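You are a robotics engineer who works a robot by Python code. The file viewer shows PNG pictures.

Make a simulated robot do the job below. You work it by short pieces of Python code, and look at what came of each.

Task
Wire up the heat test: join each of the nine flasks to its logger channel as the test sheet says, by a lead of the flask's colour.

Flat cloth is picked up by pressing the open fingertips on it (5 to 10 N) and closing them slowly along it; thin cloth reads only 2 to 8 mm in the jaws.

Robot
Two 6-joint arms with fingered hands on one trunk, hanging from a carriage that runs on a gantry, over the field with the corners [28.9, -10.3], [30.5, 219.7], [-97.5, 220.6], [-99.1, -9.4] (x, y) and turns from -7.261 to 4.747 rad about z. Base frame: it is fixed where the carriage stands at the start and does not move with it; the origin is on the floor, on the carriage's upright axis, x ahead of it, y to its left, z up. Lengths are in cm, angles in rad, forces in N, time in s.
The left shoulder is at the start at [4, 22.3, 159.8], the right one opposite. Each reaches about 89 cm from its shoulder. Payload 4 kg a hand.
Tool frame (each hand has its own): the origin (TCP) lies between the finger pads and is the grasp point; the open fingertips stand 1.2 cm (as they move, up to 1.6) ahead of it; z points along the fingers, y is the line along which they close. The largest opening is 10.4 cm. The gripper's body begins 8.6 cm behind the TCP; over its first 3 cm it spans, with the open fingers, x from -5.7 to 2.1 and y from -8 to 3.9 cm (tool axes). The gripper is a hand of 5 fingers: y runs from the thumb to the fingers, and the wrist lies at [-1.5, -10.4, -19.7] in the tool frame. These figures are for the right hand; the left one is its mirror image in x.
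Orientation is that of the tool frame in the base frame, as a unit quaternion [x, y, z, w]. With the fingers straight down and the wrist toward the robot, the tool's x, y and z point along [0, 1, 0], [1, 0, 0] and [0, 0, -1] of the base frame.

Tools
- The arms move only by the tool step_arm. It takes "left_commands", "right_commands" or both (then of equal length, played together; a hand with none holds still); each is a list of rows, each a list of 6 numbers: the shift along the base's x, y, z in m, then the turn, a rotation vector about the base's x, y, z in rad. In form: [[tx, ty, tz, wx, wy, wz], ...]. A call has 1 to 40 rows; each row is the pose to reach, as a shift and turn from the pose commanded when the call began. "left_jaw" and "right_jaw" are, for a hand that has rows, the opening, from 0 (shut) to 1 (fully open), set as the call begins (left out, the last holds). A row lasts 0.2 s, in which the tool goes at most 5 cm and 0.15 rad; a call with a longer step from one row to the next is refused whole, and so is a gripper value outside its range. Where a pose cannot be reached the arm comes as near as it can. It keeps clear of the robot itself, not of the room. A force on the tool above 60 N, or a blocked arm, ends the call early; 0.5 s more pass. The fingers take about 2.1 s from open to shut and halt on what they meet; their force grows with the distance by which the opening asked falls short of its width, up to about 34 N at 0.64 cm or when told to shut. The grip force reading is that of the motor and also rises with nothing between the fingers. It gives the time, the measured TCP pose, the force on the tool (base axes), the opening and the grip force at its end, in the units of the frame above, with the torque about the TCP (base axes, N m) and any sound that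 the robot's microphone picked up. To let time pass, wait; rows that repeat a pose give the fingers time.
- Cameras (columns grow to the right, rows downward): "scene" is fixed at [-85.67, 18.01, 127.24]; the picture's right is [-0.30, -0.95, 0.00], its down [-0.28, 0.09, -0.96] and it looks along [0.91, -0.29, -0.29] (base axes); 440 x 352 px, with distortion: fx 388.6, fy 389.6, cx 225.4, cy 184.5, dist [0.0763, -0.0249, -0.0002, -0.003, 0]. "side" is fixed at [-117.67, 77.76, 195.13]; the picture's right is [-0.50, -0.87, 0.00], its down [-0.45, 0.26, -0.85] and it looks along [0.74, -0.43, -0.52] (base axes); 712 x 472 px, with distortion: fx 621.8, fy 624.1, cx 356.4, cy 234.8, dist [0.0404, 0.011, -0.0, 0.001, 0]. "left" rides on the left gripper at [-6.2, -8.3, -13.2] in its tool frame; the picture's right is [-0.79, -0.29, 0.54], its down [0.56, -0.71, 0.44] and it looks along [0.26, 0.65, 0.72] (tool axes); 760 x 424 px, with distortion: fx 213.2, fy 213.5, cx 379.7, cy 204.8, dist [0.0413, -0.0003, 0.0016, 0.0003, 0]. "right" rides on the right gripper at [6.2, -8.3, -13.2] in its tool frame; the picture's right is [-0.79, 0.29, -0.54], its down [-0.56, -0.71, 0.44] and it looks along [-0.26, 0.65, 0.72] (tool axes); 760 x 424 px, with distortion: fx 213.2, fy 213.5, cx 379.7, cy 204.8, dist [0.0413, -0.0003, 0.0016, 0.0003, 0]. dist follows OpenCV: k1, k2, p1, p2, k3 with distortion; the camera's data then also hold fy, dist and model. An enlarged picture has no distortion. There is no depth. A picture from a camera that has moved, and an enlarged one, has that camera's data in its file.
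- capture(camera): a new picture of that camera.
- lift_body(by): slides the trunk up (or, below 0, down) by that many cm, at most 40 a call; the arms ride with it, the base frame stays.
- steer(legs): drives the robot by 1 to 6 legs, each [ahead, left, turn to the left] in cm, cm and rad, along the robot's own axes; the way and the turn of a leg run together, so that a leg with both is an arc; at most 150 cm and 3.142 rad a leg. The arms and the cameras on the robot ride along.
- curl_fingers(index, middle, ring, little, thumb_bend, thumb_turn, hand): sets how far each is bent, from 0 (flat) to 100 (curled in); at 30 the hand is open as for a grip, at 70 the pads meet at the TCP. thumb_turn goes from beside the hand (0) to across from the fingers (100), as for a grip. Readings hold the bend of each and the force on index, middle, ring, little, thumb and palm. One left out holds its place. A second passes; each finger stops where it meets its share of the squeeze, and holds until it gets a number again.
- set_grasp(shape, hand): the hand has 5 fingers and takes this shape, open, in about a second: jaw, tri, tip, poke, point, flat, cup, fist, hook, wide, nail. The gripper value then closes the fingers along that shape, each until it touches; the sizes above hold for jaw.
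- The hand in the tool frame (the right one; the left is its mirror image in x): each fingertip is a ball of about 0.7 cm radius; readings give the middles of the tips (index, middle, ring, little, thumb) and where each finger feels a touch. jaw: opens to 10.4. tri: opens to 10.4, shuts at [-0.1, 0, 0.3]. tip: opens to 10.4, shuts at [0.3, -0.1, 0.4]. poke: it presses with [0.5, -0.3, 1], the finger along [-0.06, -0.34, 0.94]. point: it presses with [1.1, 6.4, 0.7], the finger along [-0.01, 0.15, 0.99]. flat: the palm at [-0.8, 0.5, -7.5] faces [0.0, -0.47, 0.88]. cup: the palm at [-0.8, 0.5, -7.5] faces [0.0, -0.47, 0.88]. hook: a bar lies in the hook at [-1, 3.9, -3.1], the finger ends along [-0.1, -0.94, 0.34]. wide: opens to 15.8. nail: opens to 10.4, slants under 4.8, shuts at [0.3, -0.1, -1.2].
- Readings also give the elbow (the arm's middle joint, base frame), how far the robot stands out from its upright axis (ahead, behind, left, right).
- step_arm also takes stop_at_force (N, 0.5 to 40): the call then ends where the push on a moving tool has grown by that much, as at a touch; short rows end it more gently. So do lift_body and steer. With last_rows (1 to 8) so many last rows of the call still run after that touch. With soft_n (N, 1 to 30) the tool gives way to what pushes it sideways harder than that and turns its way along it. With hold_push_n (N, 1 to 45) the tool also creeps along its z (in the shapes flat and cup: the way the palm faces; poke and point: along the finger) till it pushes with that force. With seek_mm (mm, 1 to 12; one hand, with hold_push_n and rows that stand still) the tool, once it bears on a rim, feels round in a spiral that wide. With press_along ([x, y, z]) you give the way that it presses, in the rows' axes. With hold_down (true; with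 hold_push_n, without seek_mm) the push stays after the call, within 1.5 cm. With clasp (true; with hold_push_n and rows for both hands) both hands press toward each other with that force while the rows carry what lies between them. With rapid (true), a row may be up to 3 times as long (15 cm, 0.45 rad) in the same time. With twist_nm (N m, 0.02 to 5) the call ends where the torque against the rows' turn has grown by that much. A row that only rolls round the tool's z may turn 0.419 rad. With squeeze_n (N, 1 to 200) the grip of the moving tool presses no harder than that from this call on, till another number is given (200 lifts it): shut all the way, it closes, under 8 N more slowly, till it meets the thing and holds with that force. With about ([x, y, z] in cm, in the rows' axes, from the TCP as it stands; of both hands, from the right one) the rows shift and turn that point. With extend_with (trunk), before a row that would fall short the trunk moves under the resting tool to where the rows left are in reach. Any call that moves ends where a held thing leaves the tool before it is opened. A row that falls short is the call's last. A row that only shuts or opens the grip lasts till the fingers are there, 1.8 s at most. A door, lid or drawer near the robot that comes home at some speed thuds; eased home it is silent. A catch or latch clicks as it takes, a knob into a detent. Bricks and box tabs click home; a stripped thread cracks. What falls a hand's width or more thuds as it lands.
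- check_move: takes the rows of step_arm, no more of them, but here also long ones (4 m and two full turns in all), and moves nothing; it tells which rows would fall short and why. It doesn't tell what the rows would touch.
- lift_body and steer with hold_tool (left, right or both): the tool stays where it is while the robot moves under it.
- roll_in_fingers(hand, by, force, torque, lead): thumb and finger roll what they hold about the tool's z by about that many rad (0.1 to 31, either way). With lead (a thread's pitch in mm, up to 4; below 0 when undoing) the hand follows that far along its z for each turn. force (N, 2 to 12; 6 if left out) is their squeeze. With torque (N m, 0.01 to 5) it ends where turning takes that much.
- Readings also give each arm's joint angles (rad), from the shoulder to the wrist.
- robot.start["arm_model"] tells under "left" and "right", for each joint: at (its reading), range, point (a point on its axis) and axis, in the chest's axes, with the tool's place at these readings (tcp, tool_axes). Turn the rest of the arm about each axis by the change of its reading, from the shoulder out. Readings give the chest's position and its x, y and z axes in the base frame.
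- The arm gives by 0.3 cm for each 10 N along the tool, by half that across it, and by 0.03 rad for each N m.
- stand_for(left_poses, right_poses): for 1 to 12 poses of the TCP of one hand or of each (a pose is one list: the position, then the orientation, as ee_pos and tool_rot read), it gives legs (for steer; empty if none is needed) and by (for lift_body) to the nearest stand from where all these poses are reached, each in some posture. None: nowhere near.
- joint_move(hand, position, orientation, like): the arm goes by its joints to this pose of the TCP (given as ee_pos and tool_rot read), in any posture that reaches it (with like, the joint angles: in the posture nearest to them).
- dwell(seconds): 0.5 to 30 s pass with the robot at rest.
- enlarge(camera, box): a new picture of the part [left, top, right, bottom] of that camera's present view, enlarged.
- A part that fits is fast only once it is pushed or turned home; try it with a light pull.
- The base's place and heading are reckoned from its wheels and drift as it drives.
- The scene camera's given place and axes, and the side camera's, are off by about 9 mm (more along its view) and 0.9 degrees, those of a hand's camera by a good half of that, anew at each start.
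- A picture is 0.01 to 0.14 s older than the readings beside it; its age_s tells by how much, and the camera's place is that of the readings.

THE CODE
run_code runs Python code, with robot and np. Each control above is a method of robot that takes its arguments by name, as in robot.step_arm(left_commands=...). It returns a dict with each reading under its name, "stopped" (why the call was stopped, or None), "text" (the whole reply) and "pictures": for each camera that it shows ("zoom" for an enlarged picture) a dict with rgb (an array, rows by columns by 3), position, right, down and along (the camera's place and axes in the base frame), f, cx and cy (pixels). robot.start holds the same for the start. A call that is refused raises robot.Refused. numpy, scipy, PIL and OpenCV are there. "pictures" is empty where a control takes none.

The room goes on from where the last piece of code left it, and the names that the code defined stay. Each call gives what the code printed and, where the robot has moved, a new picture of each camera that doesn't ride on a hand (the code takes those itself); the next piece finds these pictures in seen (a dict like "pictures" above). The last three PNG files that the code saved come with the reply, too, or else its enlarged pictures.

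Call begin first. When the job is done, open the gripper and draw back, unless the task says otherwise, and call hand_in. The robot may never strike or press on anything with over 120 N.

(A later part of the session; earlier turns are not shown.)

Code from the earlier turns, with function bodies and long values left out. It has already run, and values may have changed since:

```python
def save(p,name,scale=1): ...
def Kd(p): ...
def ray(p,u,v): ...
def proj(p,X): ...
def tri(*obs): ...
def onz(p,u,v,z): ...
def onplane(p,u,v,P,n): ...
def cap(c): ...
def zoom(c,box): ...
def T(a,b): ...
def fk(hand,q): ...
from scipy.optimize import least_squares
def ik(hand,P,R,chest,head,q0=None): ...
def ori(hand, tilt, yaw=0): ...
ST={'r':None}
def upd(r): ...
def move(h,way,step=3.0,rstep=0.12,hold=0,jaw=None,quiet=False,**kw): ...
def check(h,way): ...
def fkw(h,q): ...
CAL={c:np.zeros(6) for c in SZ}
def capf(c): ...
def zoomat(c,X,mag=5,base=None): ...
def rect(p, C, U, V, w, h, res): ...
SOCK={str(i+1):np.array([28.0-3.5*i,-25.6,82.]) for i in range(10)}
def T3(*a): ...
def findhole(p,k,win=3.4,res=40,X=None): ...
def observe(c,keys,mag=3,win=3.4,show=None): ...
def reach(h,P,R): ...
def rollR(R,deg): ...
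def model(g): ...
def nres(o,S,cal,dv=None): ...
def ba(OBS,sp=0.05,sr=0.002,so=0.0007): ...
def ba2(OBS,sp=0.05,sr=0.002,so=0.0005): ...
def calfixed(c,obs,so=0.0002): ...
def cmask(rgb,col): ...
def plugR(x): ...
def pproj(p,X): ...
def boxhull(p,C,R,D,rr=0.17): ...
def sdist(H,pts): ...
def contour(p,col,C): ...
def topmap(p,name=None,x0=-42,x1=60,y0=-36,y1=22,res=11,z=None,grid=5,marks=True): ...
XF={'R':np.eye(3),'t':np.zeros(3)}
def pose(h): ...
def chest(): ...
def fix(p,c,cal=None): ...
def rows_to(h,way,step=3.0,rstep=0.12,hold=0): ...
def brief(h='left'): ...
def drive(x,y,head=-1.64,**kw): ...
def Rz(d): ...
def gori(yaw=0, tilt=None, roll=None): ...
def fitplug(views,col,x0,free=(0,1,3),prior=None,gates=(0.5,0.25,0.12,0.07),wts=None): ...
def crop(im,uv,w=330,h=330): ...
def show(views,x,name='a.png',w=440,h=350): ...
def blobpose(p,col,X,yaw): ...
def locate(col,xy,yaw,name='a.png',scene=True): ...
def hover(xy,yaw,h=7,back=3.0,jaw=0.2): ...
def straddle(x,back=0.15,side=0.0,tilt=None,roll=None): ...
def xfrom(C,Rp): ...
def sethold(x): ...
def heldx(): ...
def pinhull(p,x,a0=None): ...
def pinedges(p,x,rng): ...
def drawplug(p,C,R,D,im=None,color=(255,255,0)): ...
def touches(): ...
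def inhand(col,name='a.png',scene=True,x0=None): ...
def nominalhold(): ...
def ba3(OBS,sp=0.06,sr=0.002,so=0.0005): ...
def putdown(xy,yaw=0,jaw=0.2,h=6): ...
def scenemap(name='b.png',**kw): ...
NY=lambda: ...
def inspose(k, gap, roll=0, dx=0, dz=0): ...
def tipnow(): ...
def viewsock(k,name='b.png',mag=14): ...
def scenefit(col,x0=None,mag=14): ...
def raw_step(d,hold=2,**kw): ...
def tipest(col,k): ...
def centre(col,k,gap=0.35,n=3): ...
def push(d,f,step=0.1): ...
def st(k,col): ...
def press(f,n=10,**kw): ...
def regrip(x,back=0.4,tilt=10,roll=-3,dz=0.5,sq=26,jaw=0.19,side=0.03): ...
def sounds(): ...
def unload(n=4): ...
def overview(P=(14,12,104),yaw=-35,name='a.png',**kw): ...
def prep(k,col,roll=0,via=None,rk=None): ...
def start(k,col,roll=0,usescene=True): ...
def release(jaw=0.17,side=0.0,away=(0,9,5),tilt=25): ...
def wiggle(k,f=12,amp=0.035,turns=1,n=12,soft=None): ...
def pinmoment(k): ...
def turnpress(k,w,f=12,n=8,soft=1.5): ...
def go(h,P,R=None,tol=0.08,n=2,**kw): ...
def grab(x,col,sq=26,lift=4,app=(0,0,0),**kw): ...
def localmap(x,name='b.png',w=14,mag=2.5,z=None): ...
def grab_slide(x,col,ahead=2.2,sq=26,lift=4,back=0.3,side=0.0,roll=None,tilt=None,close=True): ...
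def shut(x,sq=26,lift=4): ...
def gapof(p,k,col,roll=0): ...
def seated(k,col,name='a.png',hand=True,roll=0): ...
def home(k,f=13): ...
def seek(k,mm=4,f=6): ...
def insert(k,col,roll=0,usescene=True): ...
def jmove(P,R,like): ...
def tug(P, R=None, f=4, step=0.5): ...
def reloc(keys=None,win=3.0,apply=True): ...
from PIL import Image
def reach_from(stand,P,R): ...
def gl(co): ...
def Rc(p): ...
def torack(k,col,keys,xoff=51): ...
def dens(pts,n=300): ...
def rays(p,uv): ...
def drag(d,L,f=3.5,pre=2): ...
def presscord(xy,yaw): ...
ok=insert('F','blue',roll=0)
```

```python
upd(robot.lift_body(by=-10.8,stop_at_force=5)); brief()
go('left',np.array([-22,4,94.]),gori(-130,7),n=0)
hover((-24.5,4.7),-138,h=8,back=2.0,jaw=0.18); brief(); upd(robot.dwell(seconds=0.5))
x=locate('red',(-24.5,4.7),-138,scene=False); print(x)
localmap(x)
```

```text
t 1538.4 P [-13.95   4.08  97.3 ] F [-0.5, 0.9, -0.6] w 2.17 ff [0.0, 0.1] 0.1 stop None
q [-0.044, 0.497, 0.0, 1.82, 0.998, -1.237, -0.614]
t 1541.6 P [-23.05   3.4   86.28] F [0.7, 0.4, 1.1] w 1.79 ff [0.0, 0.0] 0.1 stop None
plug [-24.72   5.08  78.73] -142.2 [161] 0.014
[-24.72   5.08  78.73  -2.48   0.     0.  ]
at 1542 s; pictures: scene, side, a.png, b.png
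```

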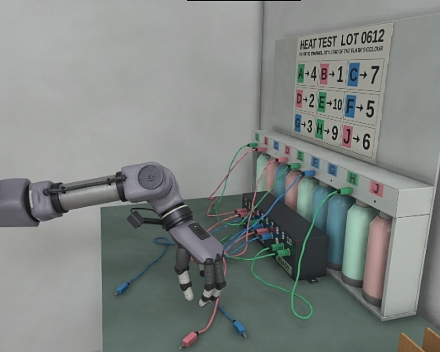

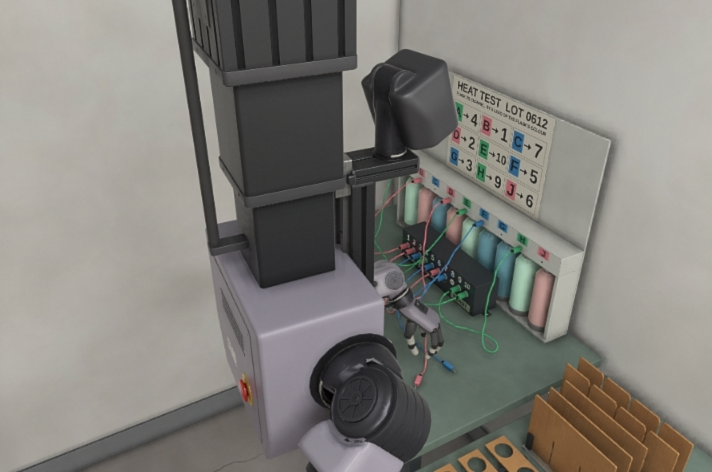

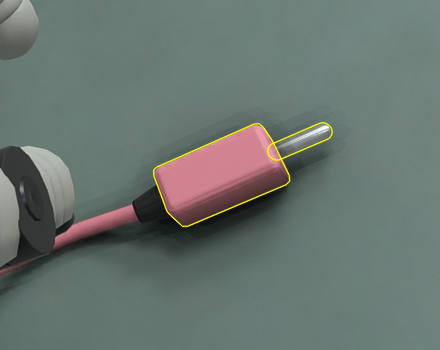

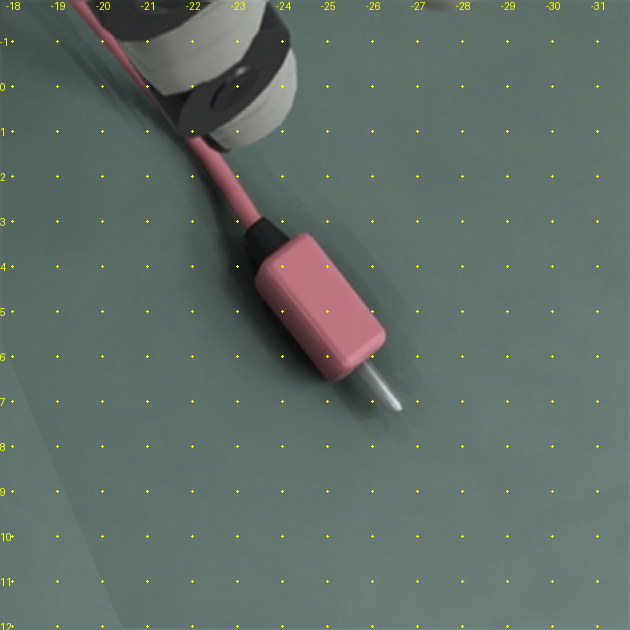

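```python
ok=grab(x,'red',lift=5,back=0.35); print(ok)
if ok:
    tug(np.array([-23,1,92.]),gori(-80)); brief()
    drive(-64,45,hold_tool='left'); brief()
    tug(np.array([-22,-3,95.]),gori(-5)); brief(); print(ST['r']['left_joint angles'])
    Image.fromarray(zoomat('scene',np.array([-8,-8,86.]),2.0)['rgb']).resize((1100,880),Image.LANCZOS).save('b.png')
```

```text
touch at [-24.42   4.9   79.21] aim [-24.51   4.9 ] [-0.5, 0.2, 0.0] [None, None, None, None, [0.49, -1.88, 1.06]]
t 1550.9 P [-24.35   4.89  84.36] F [0.8, 0.3, 0.3] w 0.75 ff [12.4, 11.3] 23.5 stop None
[[-0.68, 0.65, 0.33], [0.95, 0.62, 0.33], None, None, [0.0, -0.57, 0.33]] [-0.35 -0.05  0.53]
True
t 1555.0 P [-23.1    1.03  91.85] F [0.3, -0.5, 0.3] w 0.74 ff [13.0, 10.5] 23.8 stop None
drive [-63.96  45.26 135.58] None
t 1558.6 P [-22.95   1.17  91.95] F [0.0, -0.4, 0.0] w 0.71 ff [13.8, 10.9] 24.6 stop None
t 1561.3 P [-21.97  -2.93  94.96] F [0.1, -0.2, -0.1] w 0.71 ff [13.6, 10.6] 24.2 stop None
[0.106, 0.269, 0.0, 1.791, -0.44, -1.765, 1.492]
at 1561 s; pictures: scene, side, b.png
```

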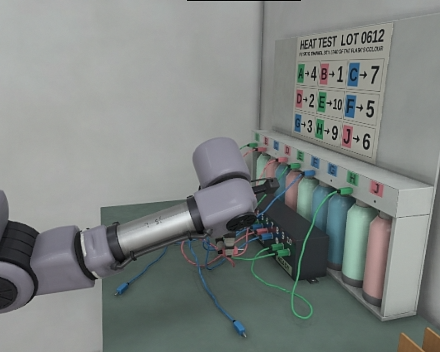

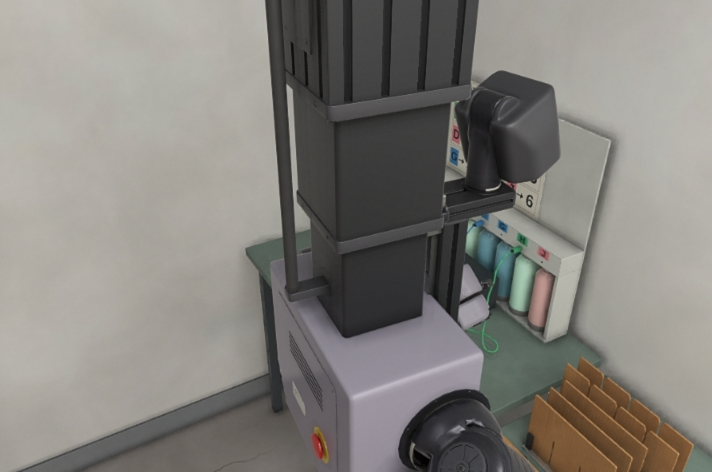

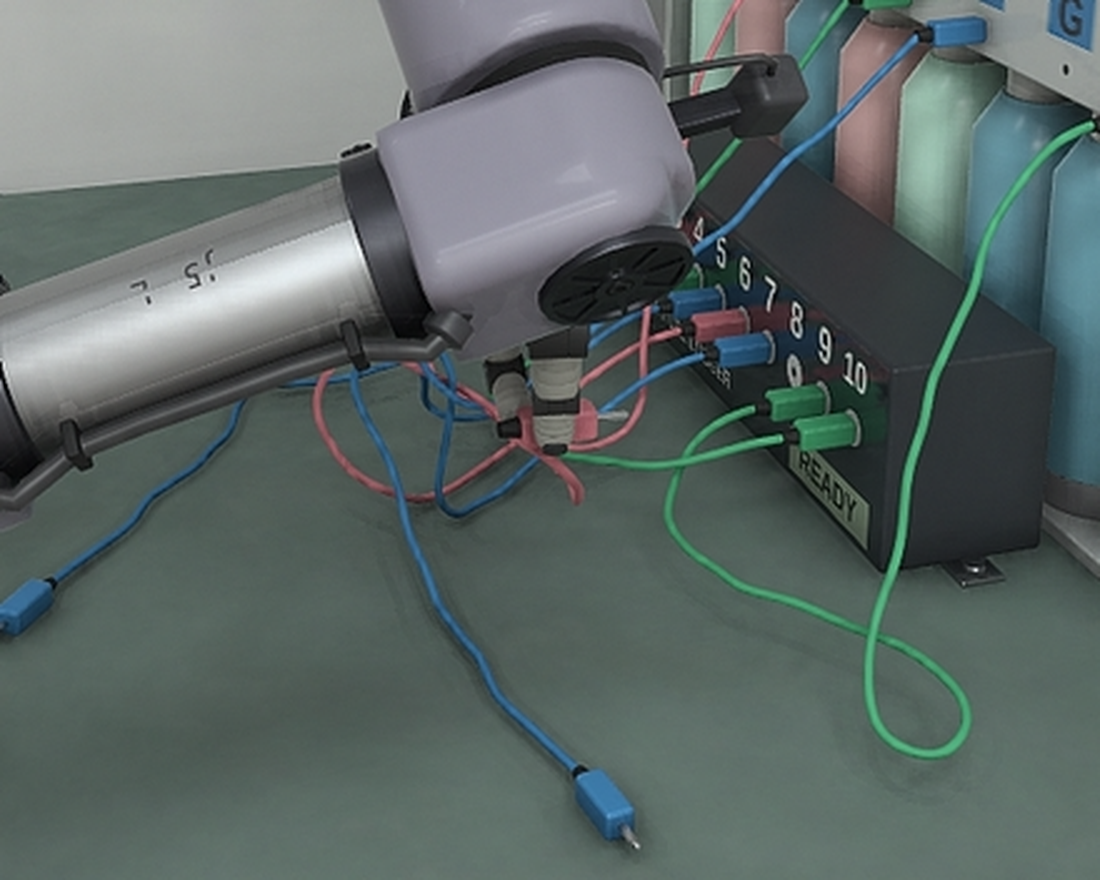

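```python
tug(np.array([-23,-4,95.]),gori(0))
print(torack('J','red',['G','J'],xoff=42))
print(ST['r']['left_joint angles'],ST['r']['right_elbow'], reach('left',*inspose('J',-1.6,0)))
Image.fromarray(zoomat('scene',np.array([-8,-12,88.]),2.0)['rgb']).resize((1100,880),Image.LANCZOS).save('b.png')
```

```text
t 1569.8 P [-23.09  -4.17 105.8 ] F [0.5, -0.3, -0.1] w 0.49 ff [12.7, 12.6] 25.4 stop None
drive [-65.04  38.37 146.05] None
t 1572.0 P [-24.28 -10.99 105.77] F [0.1, 0.3, 0.3] w 0.49 ff [12.7, 12.7] 25.5 stop None
drive [-66.07  27.58 146.21] None
t 1575.0 P [-24.01 -10.52 105.83] F [-0.5, 0.3, 0.7] w 0.49 ff [12.8, 12.5] 25.4 stop None
t 1580.9 P [-24.01 -23.3  102.43] F [0.0, 0.4, 0.3] w 0.49 ff [12.8, 12.7] 25.4 stop None
reloc ['G', 'J'] [-0.12  0.01  0.04] [ 0. -0. -0.] rms 0.13
held C [-0.53  0.13  0.63] tip [-3.36  0.3   1.06] ypr [ 2.2 -1.4 -0.4] scene off [ 0.06  0.   -0.02] [86, 92, 28, 26] 0.014
[-24.   -23.86 101.86   0.04  -0.02  -0.01]
[0.188, 0.23, 0.0, 1.592, -0.478, -1.688, 1.574] [-93.05, 51.0, 123.22] (array([ 0.42,  0.2 ,  0.  ,  1.26, -0.52, -1.52,  1.56]), np.float64(0.0), np.float64(0.48))
at 1582 s; pictures: scene, side, a.png, b.png
```

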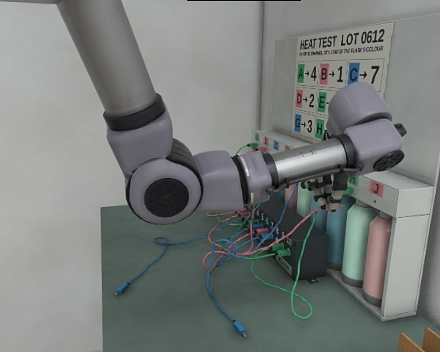

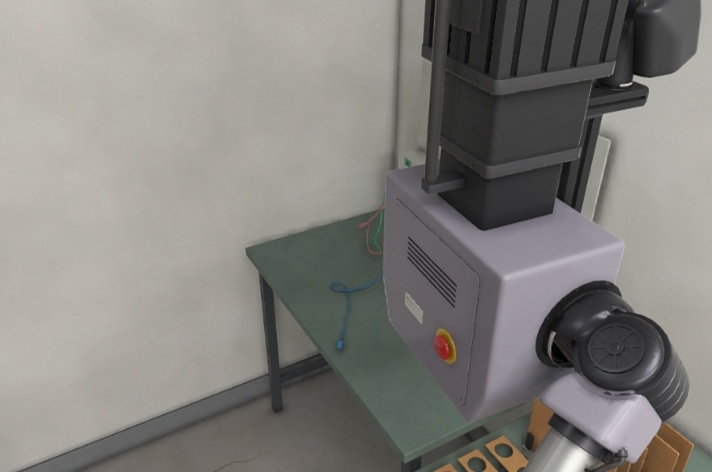

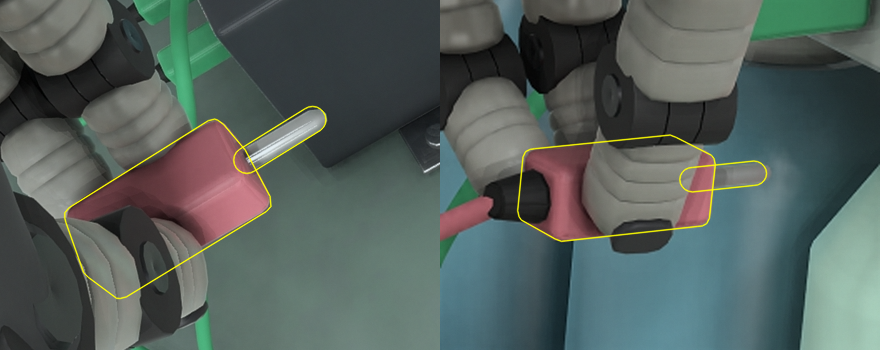

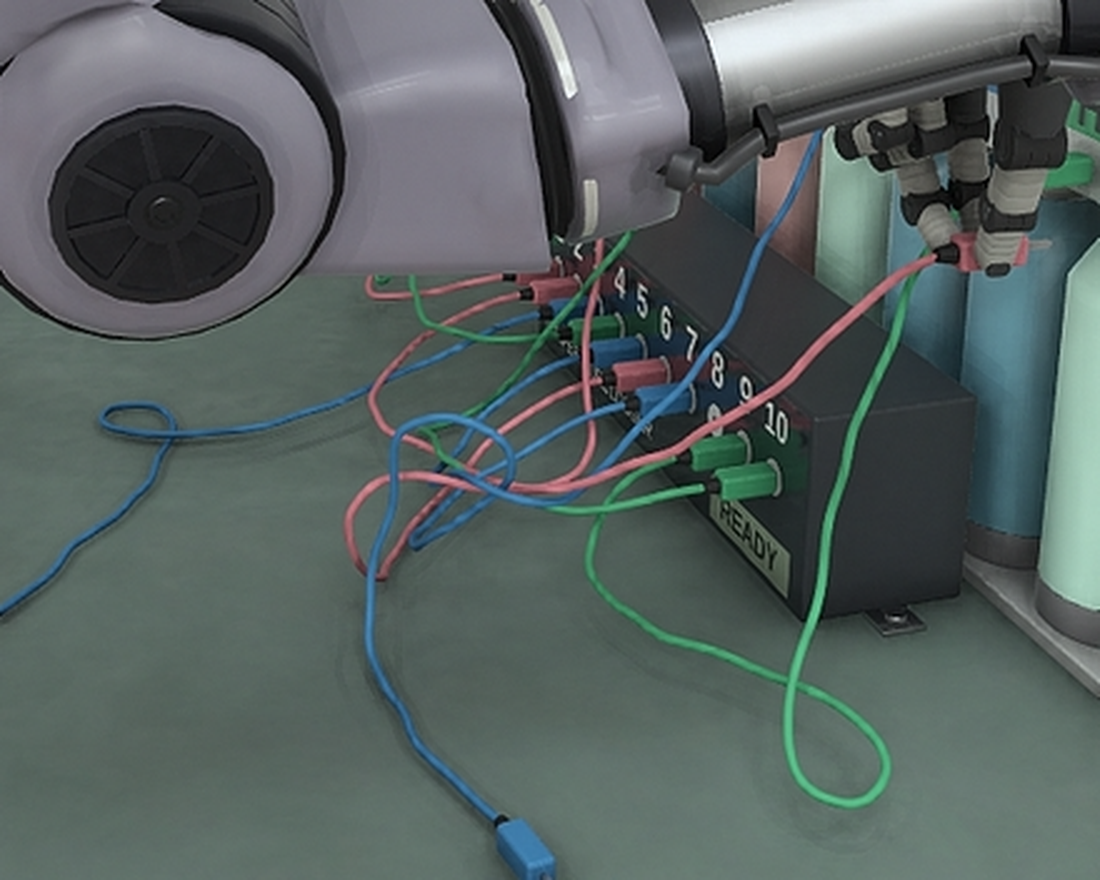

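```python
ok=insert('J','red',roll=0); print(ok); brief()
if ok:
    release(jaw=0.19,away=(-1,10,7)); brief()
    print(seated('J','red'))
    scenemap('c.png',y1=30)
```

```text
tip-socket [ 0.15  0.82 -0.08] scene-read [-0.16  0.03]
 tip-socket [ 0.17  0.58 -0.17] scene-read [-0.1 -0.1]
 tip-socket [0.12 0.51 0.04] scene-read [-0.1  -0.04]
started: tip [-0.18 -0.54  0.21] [-0.04 -0.35  0.16] F [1.4, 2.7, -1.1] stop
 turn [ 0.3 -0.   1.4] tip [ 0.11 -1.05  0.13] [1.6, 9.3, 1.2] M [-0.    0.   -0.02] [ 1.1 -0.8  0.2] [13.3, 14.1] [] None
 turn [-0.   0.  -0.5] tip [ 0.11 -1.53  0.15] [-0.3, 9.2, -0.2] M [-0.06 -0.02  0.02] [ 0.8 -1.1 -0. ] [13.0, 13.2] ['heard: snap'] None
 turn [0. 0. 0.] tip [ 0.1  -1.55  0.08] [-0.2, 12.3, -0.5] M [-0.02  0.02  0.04] [ 0.7 -1.1  0.1] [13.5, 12.8] [] None
snap True
True
t 1595.1 P [-24.24 -31.77 102.7 ] F [-0.2, 12.3, -0.5] w 0.49 ff [13.5, 12.8] 26.4 stop None
  unload [-0.21 12.3  -0.5 ] -> [0.1, 6.09, 0.36]
  unload [0.1  6.09 0.36] -> [0.9, 0.75, -1.83]
  unload [ 0.9   0.75 -1.83] -> [0.03, 0.78, 1.24]
 light pull [-0.6, -1.2, 0.0] True []
t 1601.5 P [-24.35 -31.48 102.65] F [-0.1, 0.7, 0.5] w 2.01 ff [0.0, 0.0] 0.0 stop None
t 1605.3 P [-25.42 -21.37 109.65] F [0.5, -0.5, 0.8] w 2.01 ff [0.0, 0.1] 0.1 stop None
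J gap -0.05 roll 1.2 237
[-24.16 -32.28 101.97  -0.01   0.     0.02]
at 1605 s; pictures: scene, side, a.png, c.png
```

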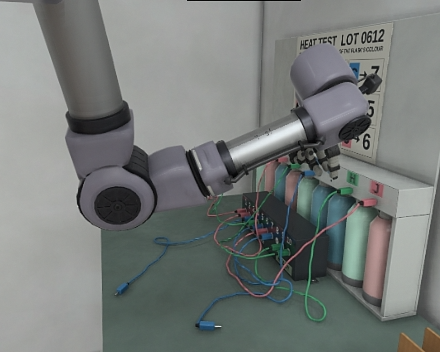

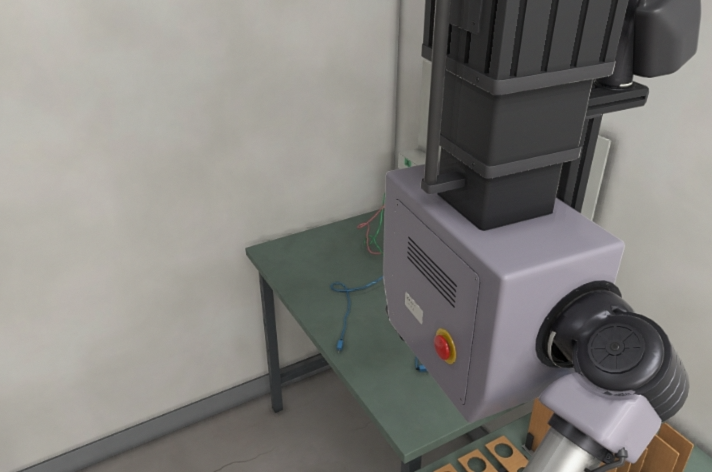

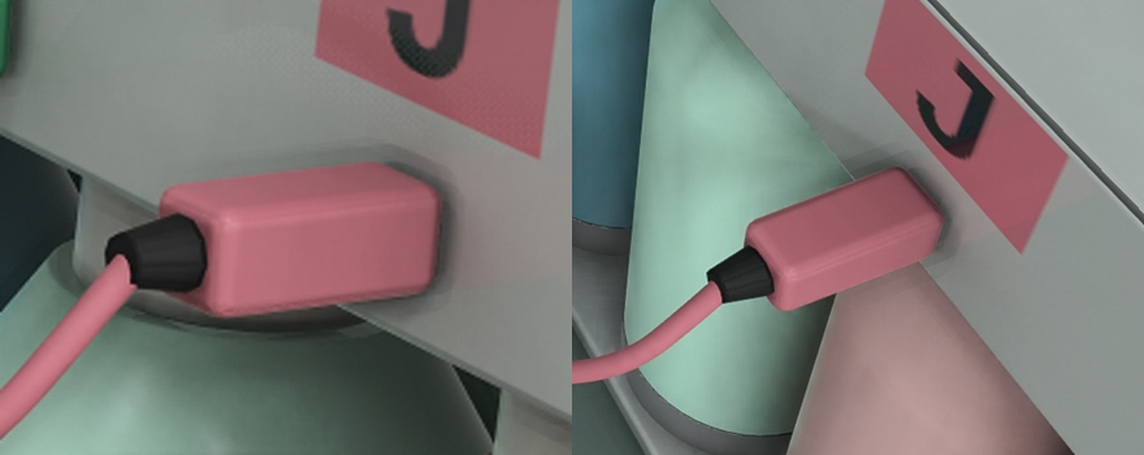

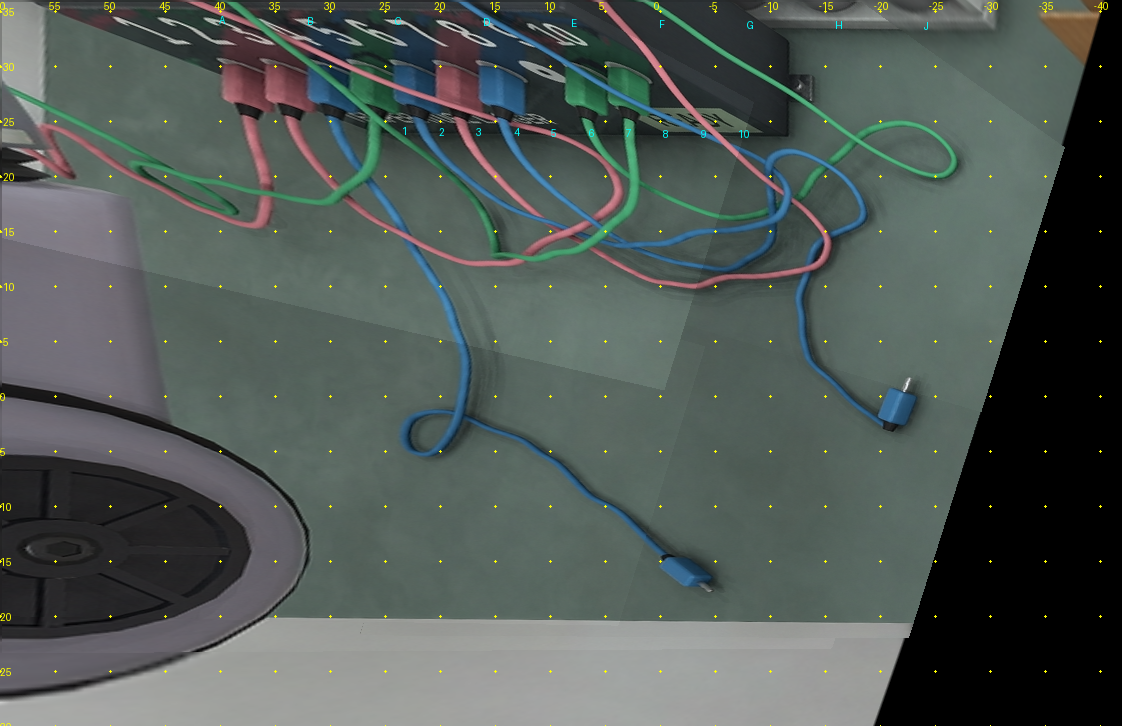

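```python
go('left',np.array([-25,-14,110.]),gori(-15,10),n=0)
drive(-62,46,stop_at_force=5); brief()
upd(robot.lift_body(by=-10.8,stop_at_force=5)); brief(); upd(robot.dwell(seconds=0.5))
Image.fromarray(zoomat('left',np.array([-10,-14,83.]),2.5)['rgb']).resize((1140,636),Image.LANCZOS).save('c.png')
hover((-21.6,1),-20,h=8,back=2.5,jaw=0.18); brief(); upd(robot.dwell(seconds=0.5))
x=locate('blue',(-21.6,1),-20,scene=False); print(x)
localmap(x)
```

```text
drive [-62.    46.1  146.06] None
t 1610.9 P [-20.94   4.4  110.21] F [-0.1, 0.1, 0.9] w 2.01 ff [0.0, 0.1] 0.0 stop None
t 1618.4 P [-21.01   4.4   99.28] F [1.0, -0.1, 0.4] w 2.01 ff [0.0, 0.0] 0.1 stop None
q [-0.199, 0.283, 0.0, 1.817, -0.403, -1.395, 1.482]
t 1620.9 P [-20.59   3.45  86.07] F [-0.9, 0.8, -0.2] w 1.98 ff [0.1, 0.0] 0.0 stop None
plug [-21.91   1.02  78.73] -22.9 [167] 0.012
[-21.91   1.02  78.73  -0.4    0.     0.  ]
at 1621 s; pictures: scene, side, c.png, a.png, b.png
```

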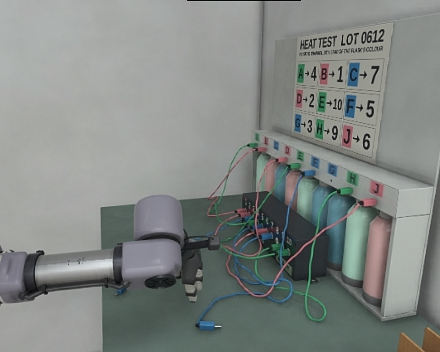

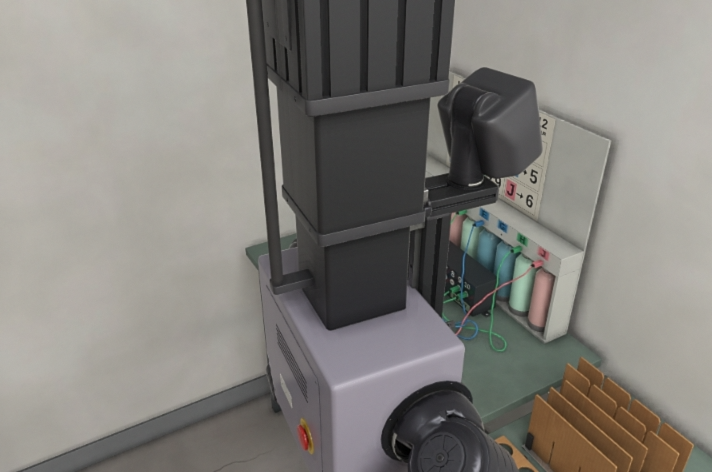

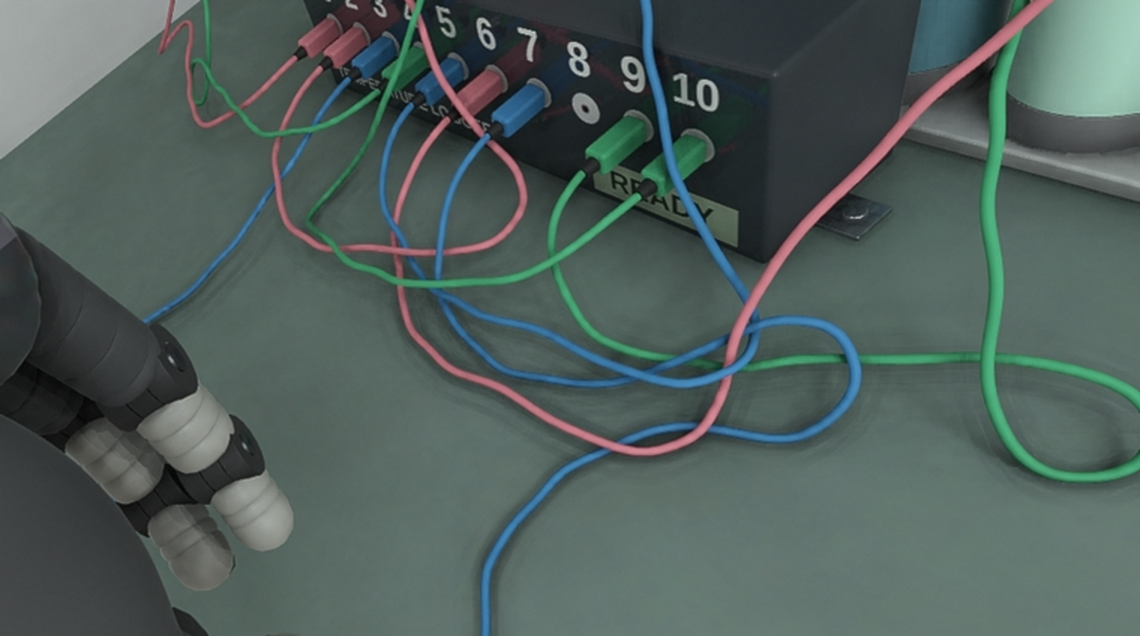

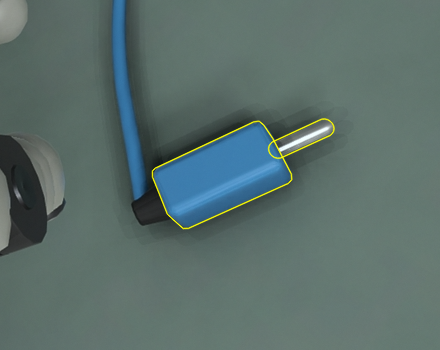

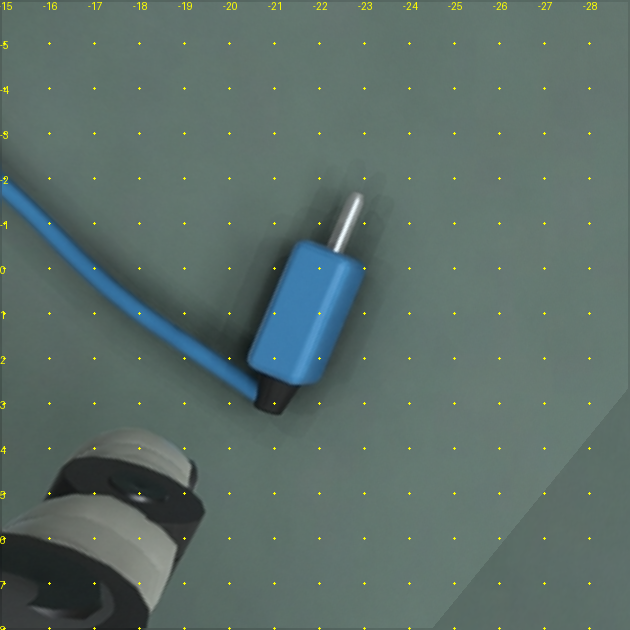

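```python
ok=grab(x,'blue',lift=4,back=0.27); print(ok)
if ok:
    tug(np.array([-18,8,85.]),gori(0)); brief()
    drive(-30,48,stop_at_force=3); brief()
    Image.fromarray(zoomat('scene',np.array([0,-8,86.]),2.0)['rgb']).resize((1100,880),Image.LANCZOS).save('b.png')
```

```text
touch at [-21.8    1.51  79.37] aim [-21.81   1.44] [-0.5, 0.1, 1.4] None
t 1630.2 P [-21.91   1.52  83.72] F [-0.2, 0.2, -0.4] w 0.16 ff [13.9, 13.0] 27.0 stop None
[[-0.6, 0.41, 0.39], [0.96, 0.31, 0.32], None, None, [0.22, -1.01, 0.3]] [-0.25 -0.05  0.65]
True
t 1633.8 P [-17.7    8.14  84.75] F [-0.8, -0.4, 0.3] w 0.16 ff [13.9, 13.1] 26.9 stop None
drive [-30.52  47.97 135.5 ] None
t 1640.5 P [13.58  9.75 84.76] F [0.8, -0.3, -0.8] w 0.16 ff [13.9, 13.2] 27.0 stop None
at 1641 s; pictures: scene, side, b.png
```

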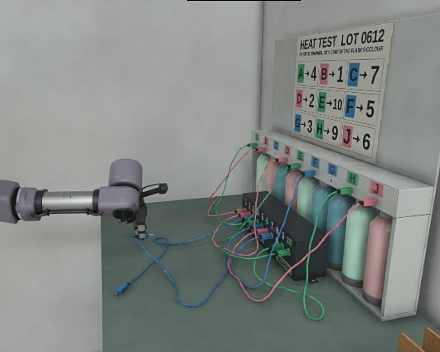

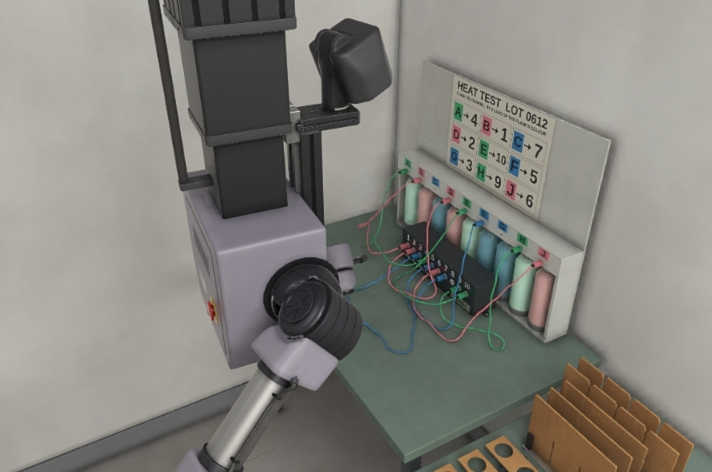

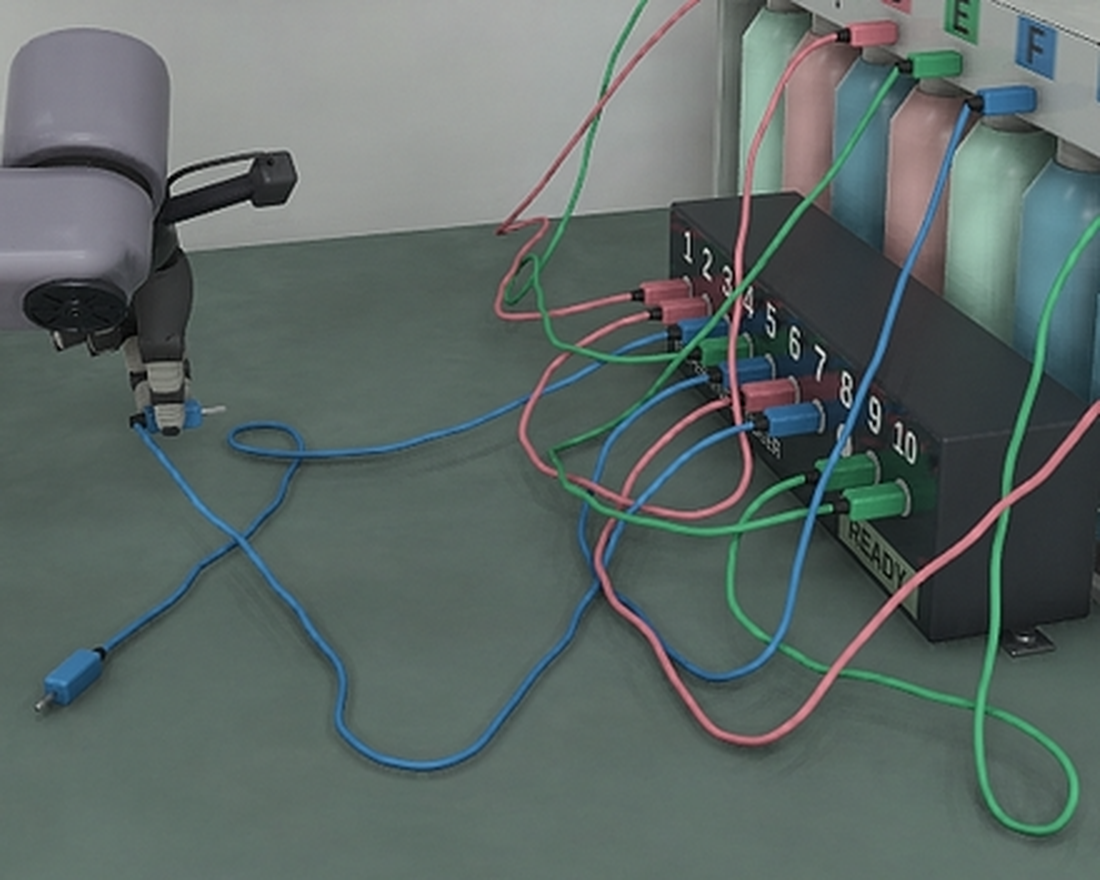

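```python
tug(np.array([15,3,94.]),gori(0)); brief()
print(torack('C','blue',['C','G'],xoff=50))
Image.fromarray(zoomat('scene',np.array([8,-12,88.]),2.2)['rgb']).resize((1100,880),Image.LANCZOS).save('b.png')
```

```text
t 1645.7 P [14.94  2.81 93.86] F [0.2, -0.1, -0.3] w 0.16 ff [13.9, 13.1] 26.9 stop None
t 1653.0 P [ 14.99   2.87 104.78] F [-0.5, 0.5, -0.7] w 0.16 ff [13.8, 13.3] 27.0 stop None
drive [-21.92  34.35 146.21] None
t 1657.5 P [ 25.32  -8.79 104.77] F [-0.1, 0.3, -0.4] w 0.16 ff [13.8, 13.2] 27.0 stop None
drive [-26.23  27.08 146.17] None
t 1660.0 P [ 25.38  -8.76 104.64] F [0.2, 0.0, -0.1] w 0.11 ff [13.7, 13.3] 27.0 stop None
t 1666.6 P [ 23.84 -24.02 102.85] F [-0.8, -0.2, -0.3] w 0.11 ff [13.5, 13.3] 27.0 stop None
reloc: too few 1
held C [-0.16 -0.3   0.71] tip [-2.98 -0.01  1.13] ypr [ 4.  -1.2  2.9] scene off [ 0.06 -0.06  0.06] [76, 129, 11, 10] 0.016
[ 23.57 -24.23 102.14   0.07  -0.02   0.05]
at 1667 s; pictures: scene, side, a.png, b.png
```

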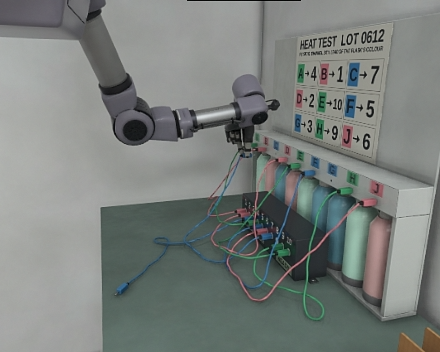

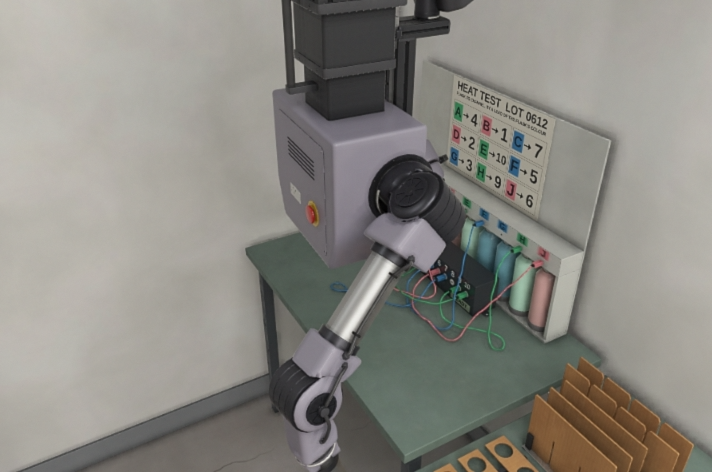

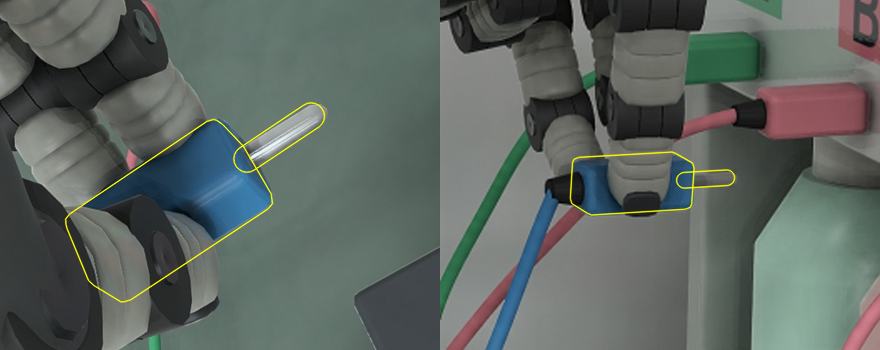

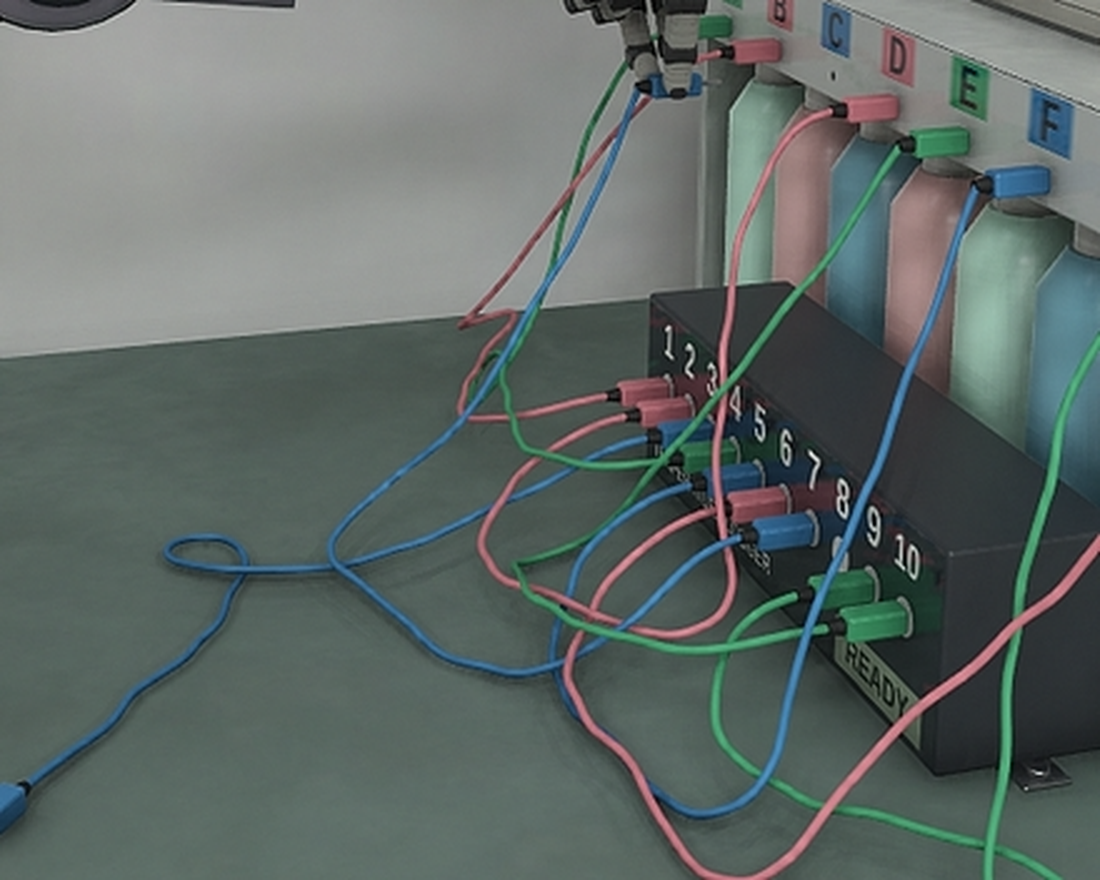

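```python
def reloc1(k):
    o=observe('left',[k],mag=3,win=3.0)
    if not o: print('reloc1: none'); return
    def f(x):
        S={kk:v-x for kk,v in SOCK.items()}
        return np.concatenate([x[:2]/0.5,[x[2]/0.08]]+[nres(q,S,CAL['left'])/0.0007 for q in o])
    s=least_squares(f,np.zeros(3)); print('reloc1',s.x); XF['t']=XF['t']+np.r_[s.x[:2],0]
reloc1('C'); print(inhand('blue'))
ok=insert('C','blue',roll=0); print(ok); brief()
if ok:
    release(jaw=0.19,away=(-1,10,7)); brief()
    print(seated('C','blue'))
    scenemap('c.png',y1=30)
```

```text
reloc1 [ 0.17 -0.12  0.  ]
held C [-0.16 -0.29  0.72] tip [-2.99 -0.02  1.13] ypr [ 3.6 -1.2  5.1] scene off [ 0.07 -0.01  0.03] [74, 128, 15, 12] 0.015
[ 23.75 -24.35 102.13   0.06  -0.02   0.09]
 tip-socket [ 0.29  0.56 -0.01] scene-read [ 0.06 -0.12]
 tip-socket [-0.1   0.62  0.12] scene-read [0.17 0.09]
 tip-socket [ 0.07  0.55 -0.04] scene-read [-0.04 -0.01]
started: tip [ 0.02 -0.33 -0.09] [ 0.03 -0.37 -0.01] F [1.9, 2.0, 0.6] stop
 turn [ 0.3 -0.   1.4] tip [ 0.19 -1.21 -0.06] [1.8, 10.9, 0.7] M [-0.02  0.02 -0.  ] [ 0.8 -0.7  0.4] [15.0, 14.6] [] None
 turn [-0.4  0.  -0.1] tip [ 0.11 -1.37 -0.  ] [0.7, 9.5, 4.3] M [ 0.1  -0.04  0.01] [ 0.9 -0.3  0.1] [14.9, 13.5] ['heard: snap'] None
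 turn [0. 0. 0.] tip [ 0.19 -1.67  0.09] [0.7, 13.6, 2.1] M [0.05 0.04 0.05] [ 0.7 -0.4  0. ] [14.3, 14.7] [] None
snap True
True
t 1679.1 P [ 24.29 -32.71 102.8 ] F [0.7, 13.6, 2.1] w 0.05 ff [14.3, 14.7] 29.2 stop None
  unload [ 0.69 13.6   2.1 ] -> [1.39, 5.84, 0.68]
  unload [1.39 5.84 0.68] -> [1.99, 0.28, -0.92]
  unload [ 1.99  0.28 -0.92] -> [1.12, -1.3, -0.56]
 light pull [-0.1, -3.7, 0.3] True []
  unload [-0.1 -3.7  0.3] -> [-0.18, -1.06, -0.04]
t 1686.3 P [ 24.38 -32.47 102.72] F [0.1, 0.7, 0.5] w 2.03 ff [0.4, 0.0] 0.1 stop None
t 1690.0 P [ 23.33 -22.68 109.83] F [-0.1, -0.5, -1.3] w 2.03 ff [0.1, 0.1] 0.0 stop None
C gap -0.28 roll -10.5 154
[ 23.82 -32.96 101.97  -0.01   0.    -0.18]
at 1690 s; pictures: scene, side, a.png, c.png
```

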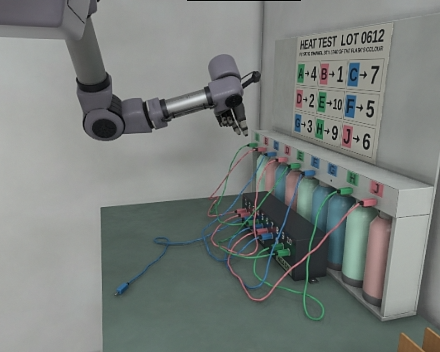

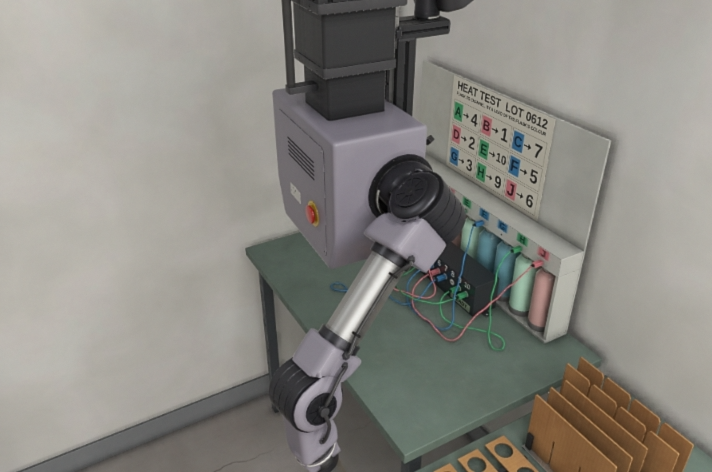

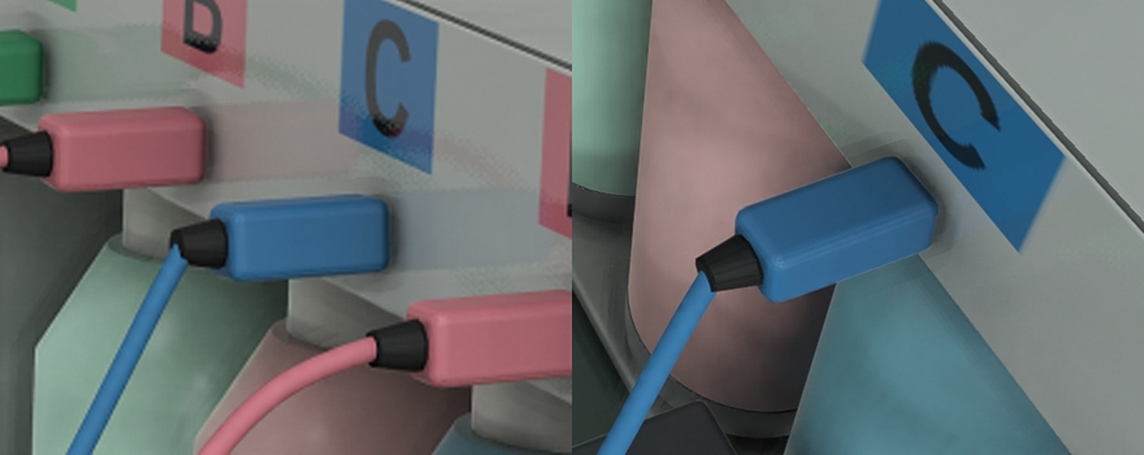

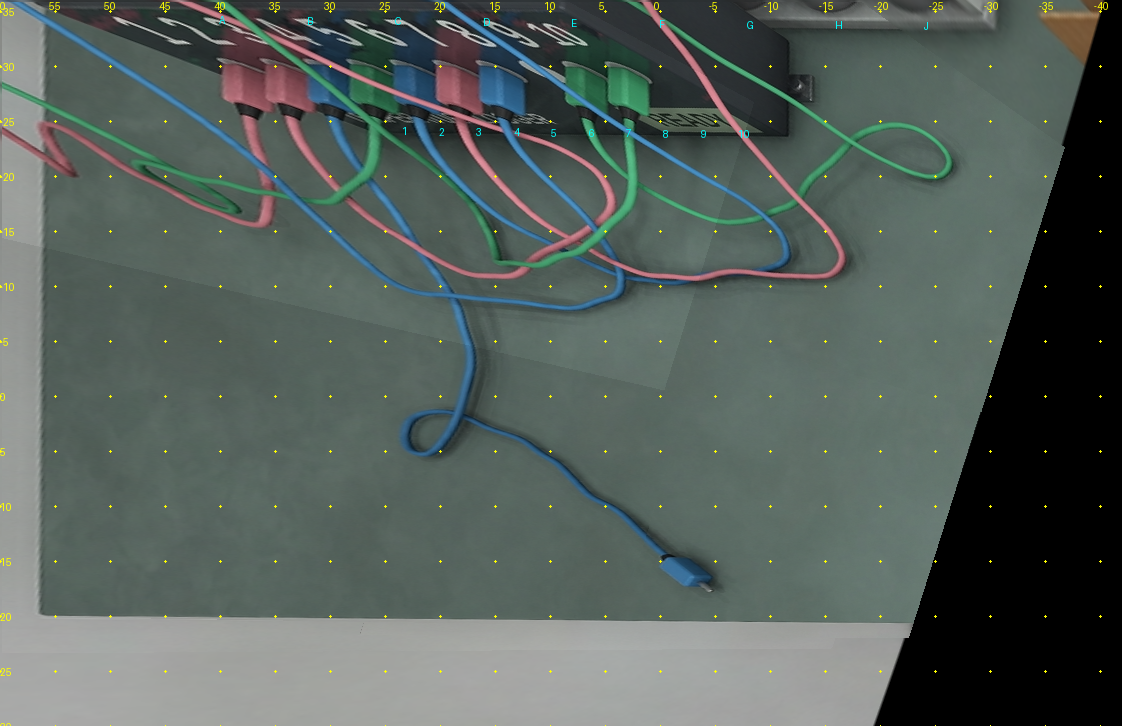

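```python
go('left',np.array([14,-18,110.]),gori(-30,10),n=0)
drive(-31,61,stop_at_force=5); brief()
go('left',np.array([1,14,108.]),gori(-105,7),n=0)
upd(robot.lift_body(by=-10.8,stop_at_force=5)); brief()
print(reach('left',np.array([-2.5,16,79.3]),gori(-120)))
hover((-2.5,16),-120,h=8,back=2.5,jaw=0.18); brief(); upd(robot.dwell(seconds=0.5))
x=locate('blue',(-2.5,16),-120,scene=False); print(x)
localmap(x)
```

```text
drive [-30.76  60.54 146.18] None
t 1698.8 P [  9.22  15.39 109.85] F [0.2, 0.6, 0.0] w 2.03 ff [0.0, 0.0] 0.0 stop None
t 1708.7 P [ 0.83 14.18 97.31] F [-0.4, -0.2, 0.1] w 2.03 ff [0.1, 0.0] 0.0 stop None
(array([-0.13,  0.37,  0.  ,  1.71,  0.78, -0.98, -0.49]), np.float64(0.0), np.float64(0.77))
q [-0.127, 0.515, 0.0, 1.868, 0.85, -1.077, -0.332]
t 1710.7 P [-0.44 14.73 86.13] F [0.7, 1.1, 0.5] w 1.96 ff [0.0, 0.0] 0.0 stop None
plug [-2.77 16.06 78.73] -128.0 [164] 0.019
[-2.77 16.06 78.73 -2.23  0.    0.  ]
at 1711 s; pictures: scene, side, a.png, b.png
```

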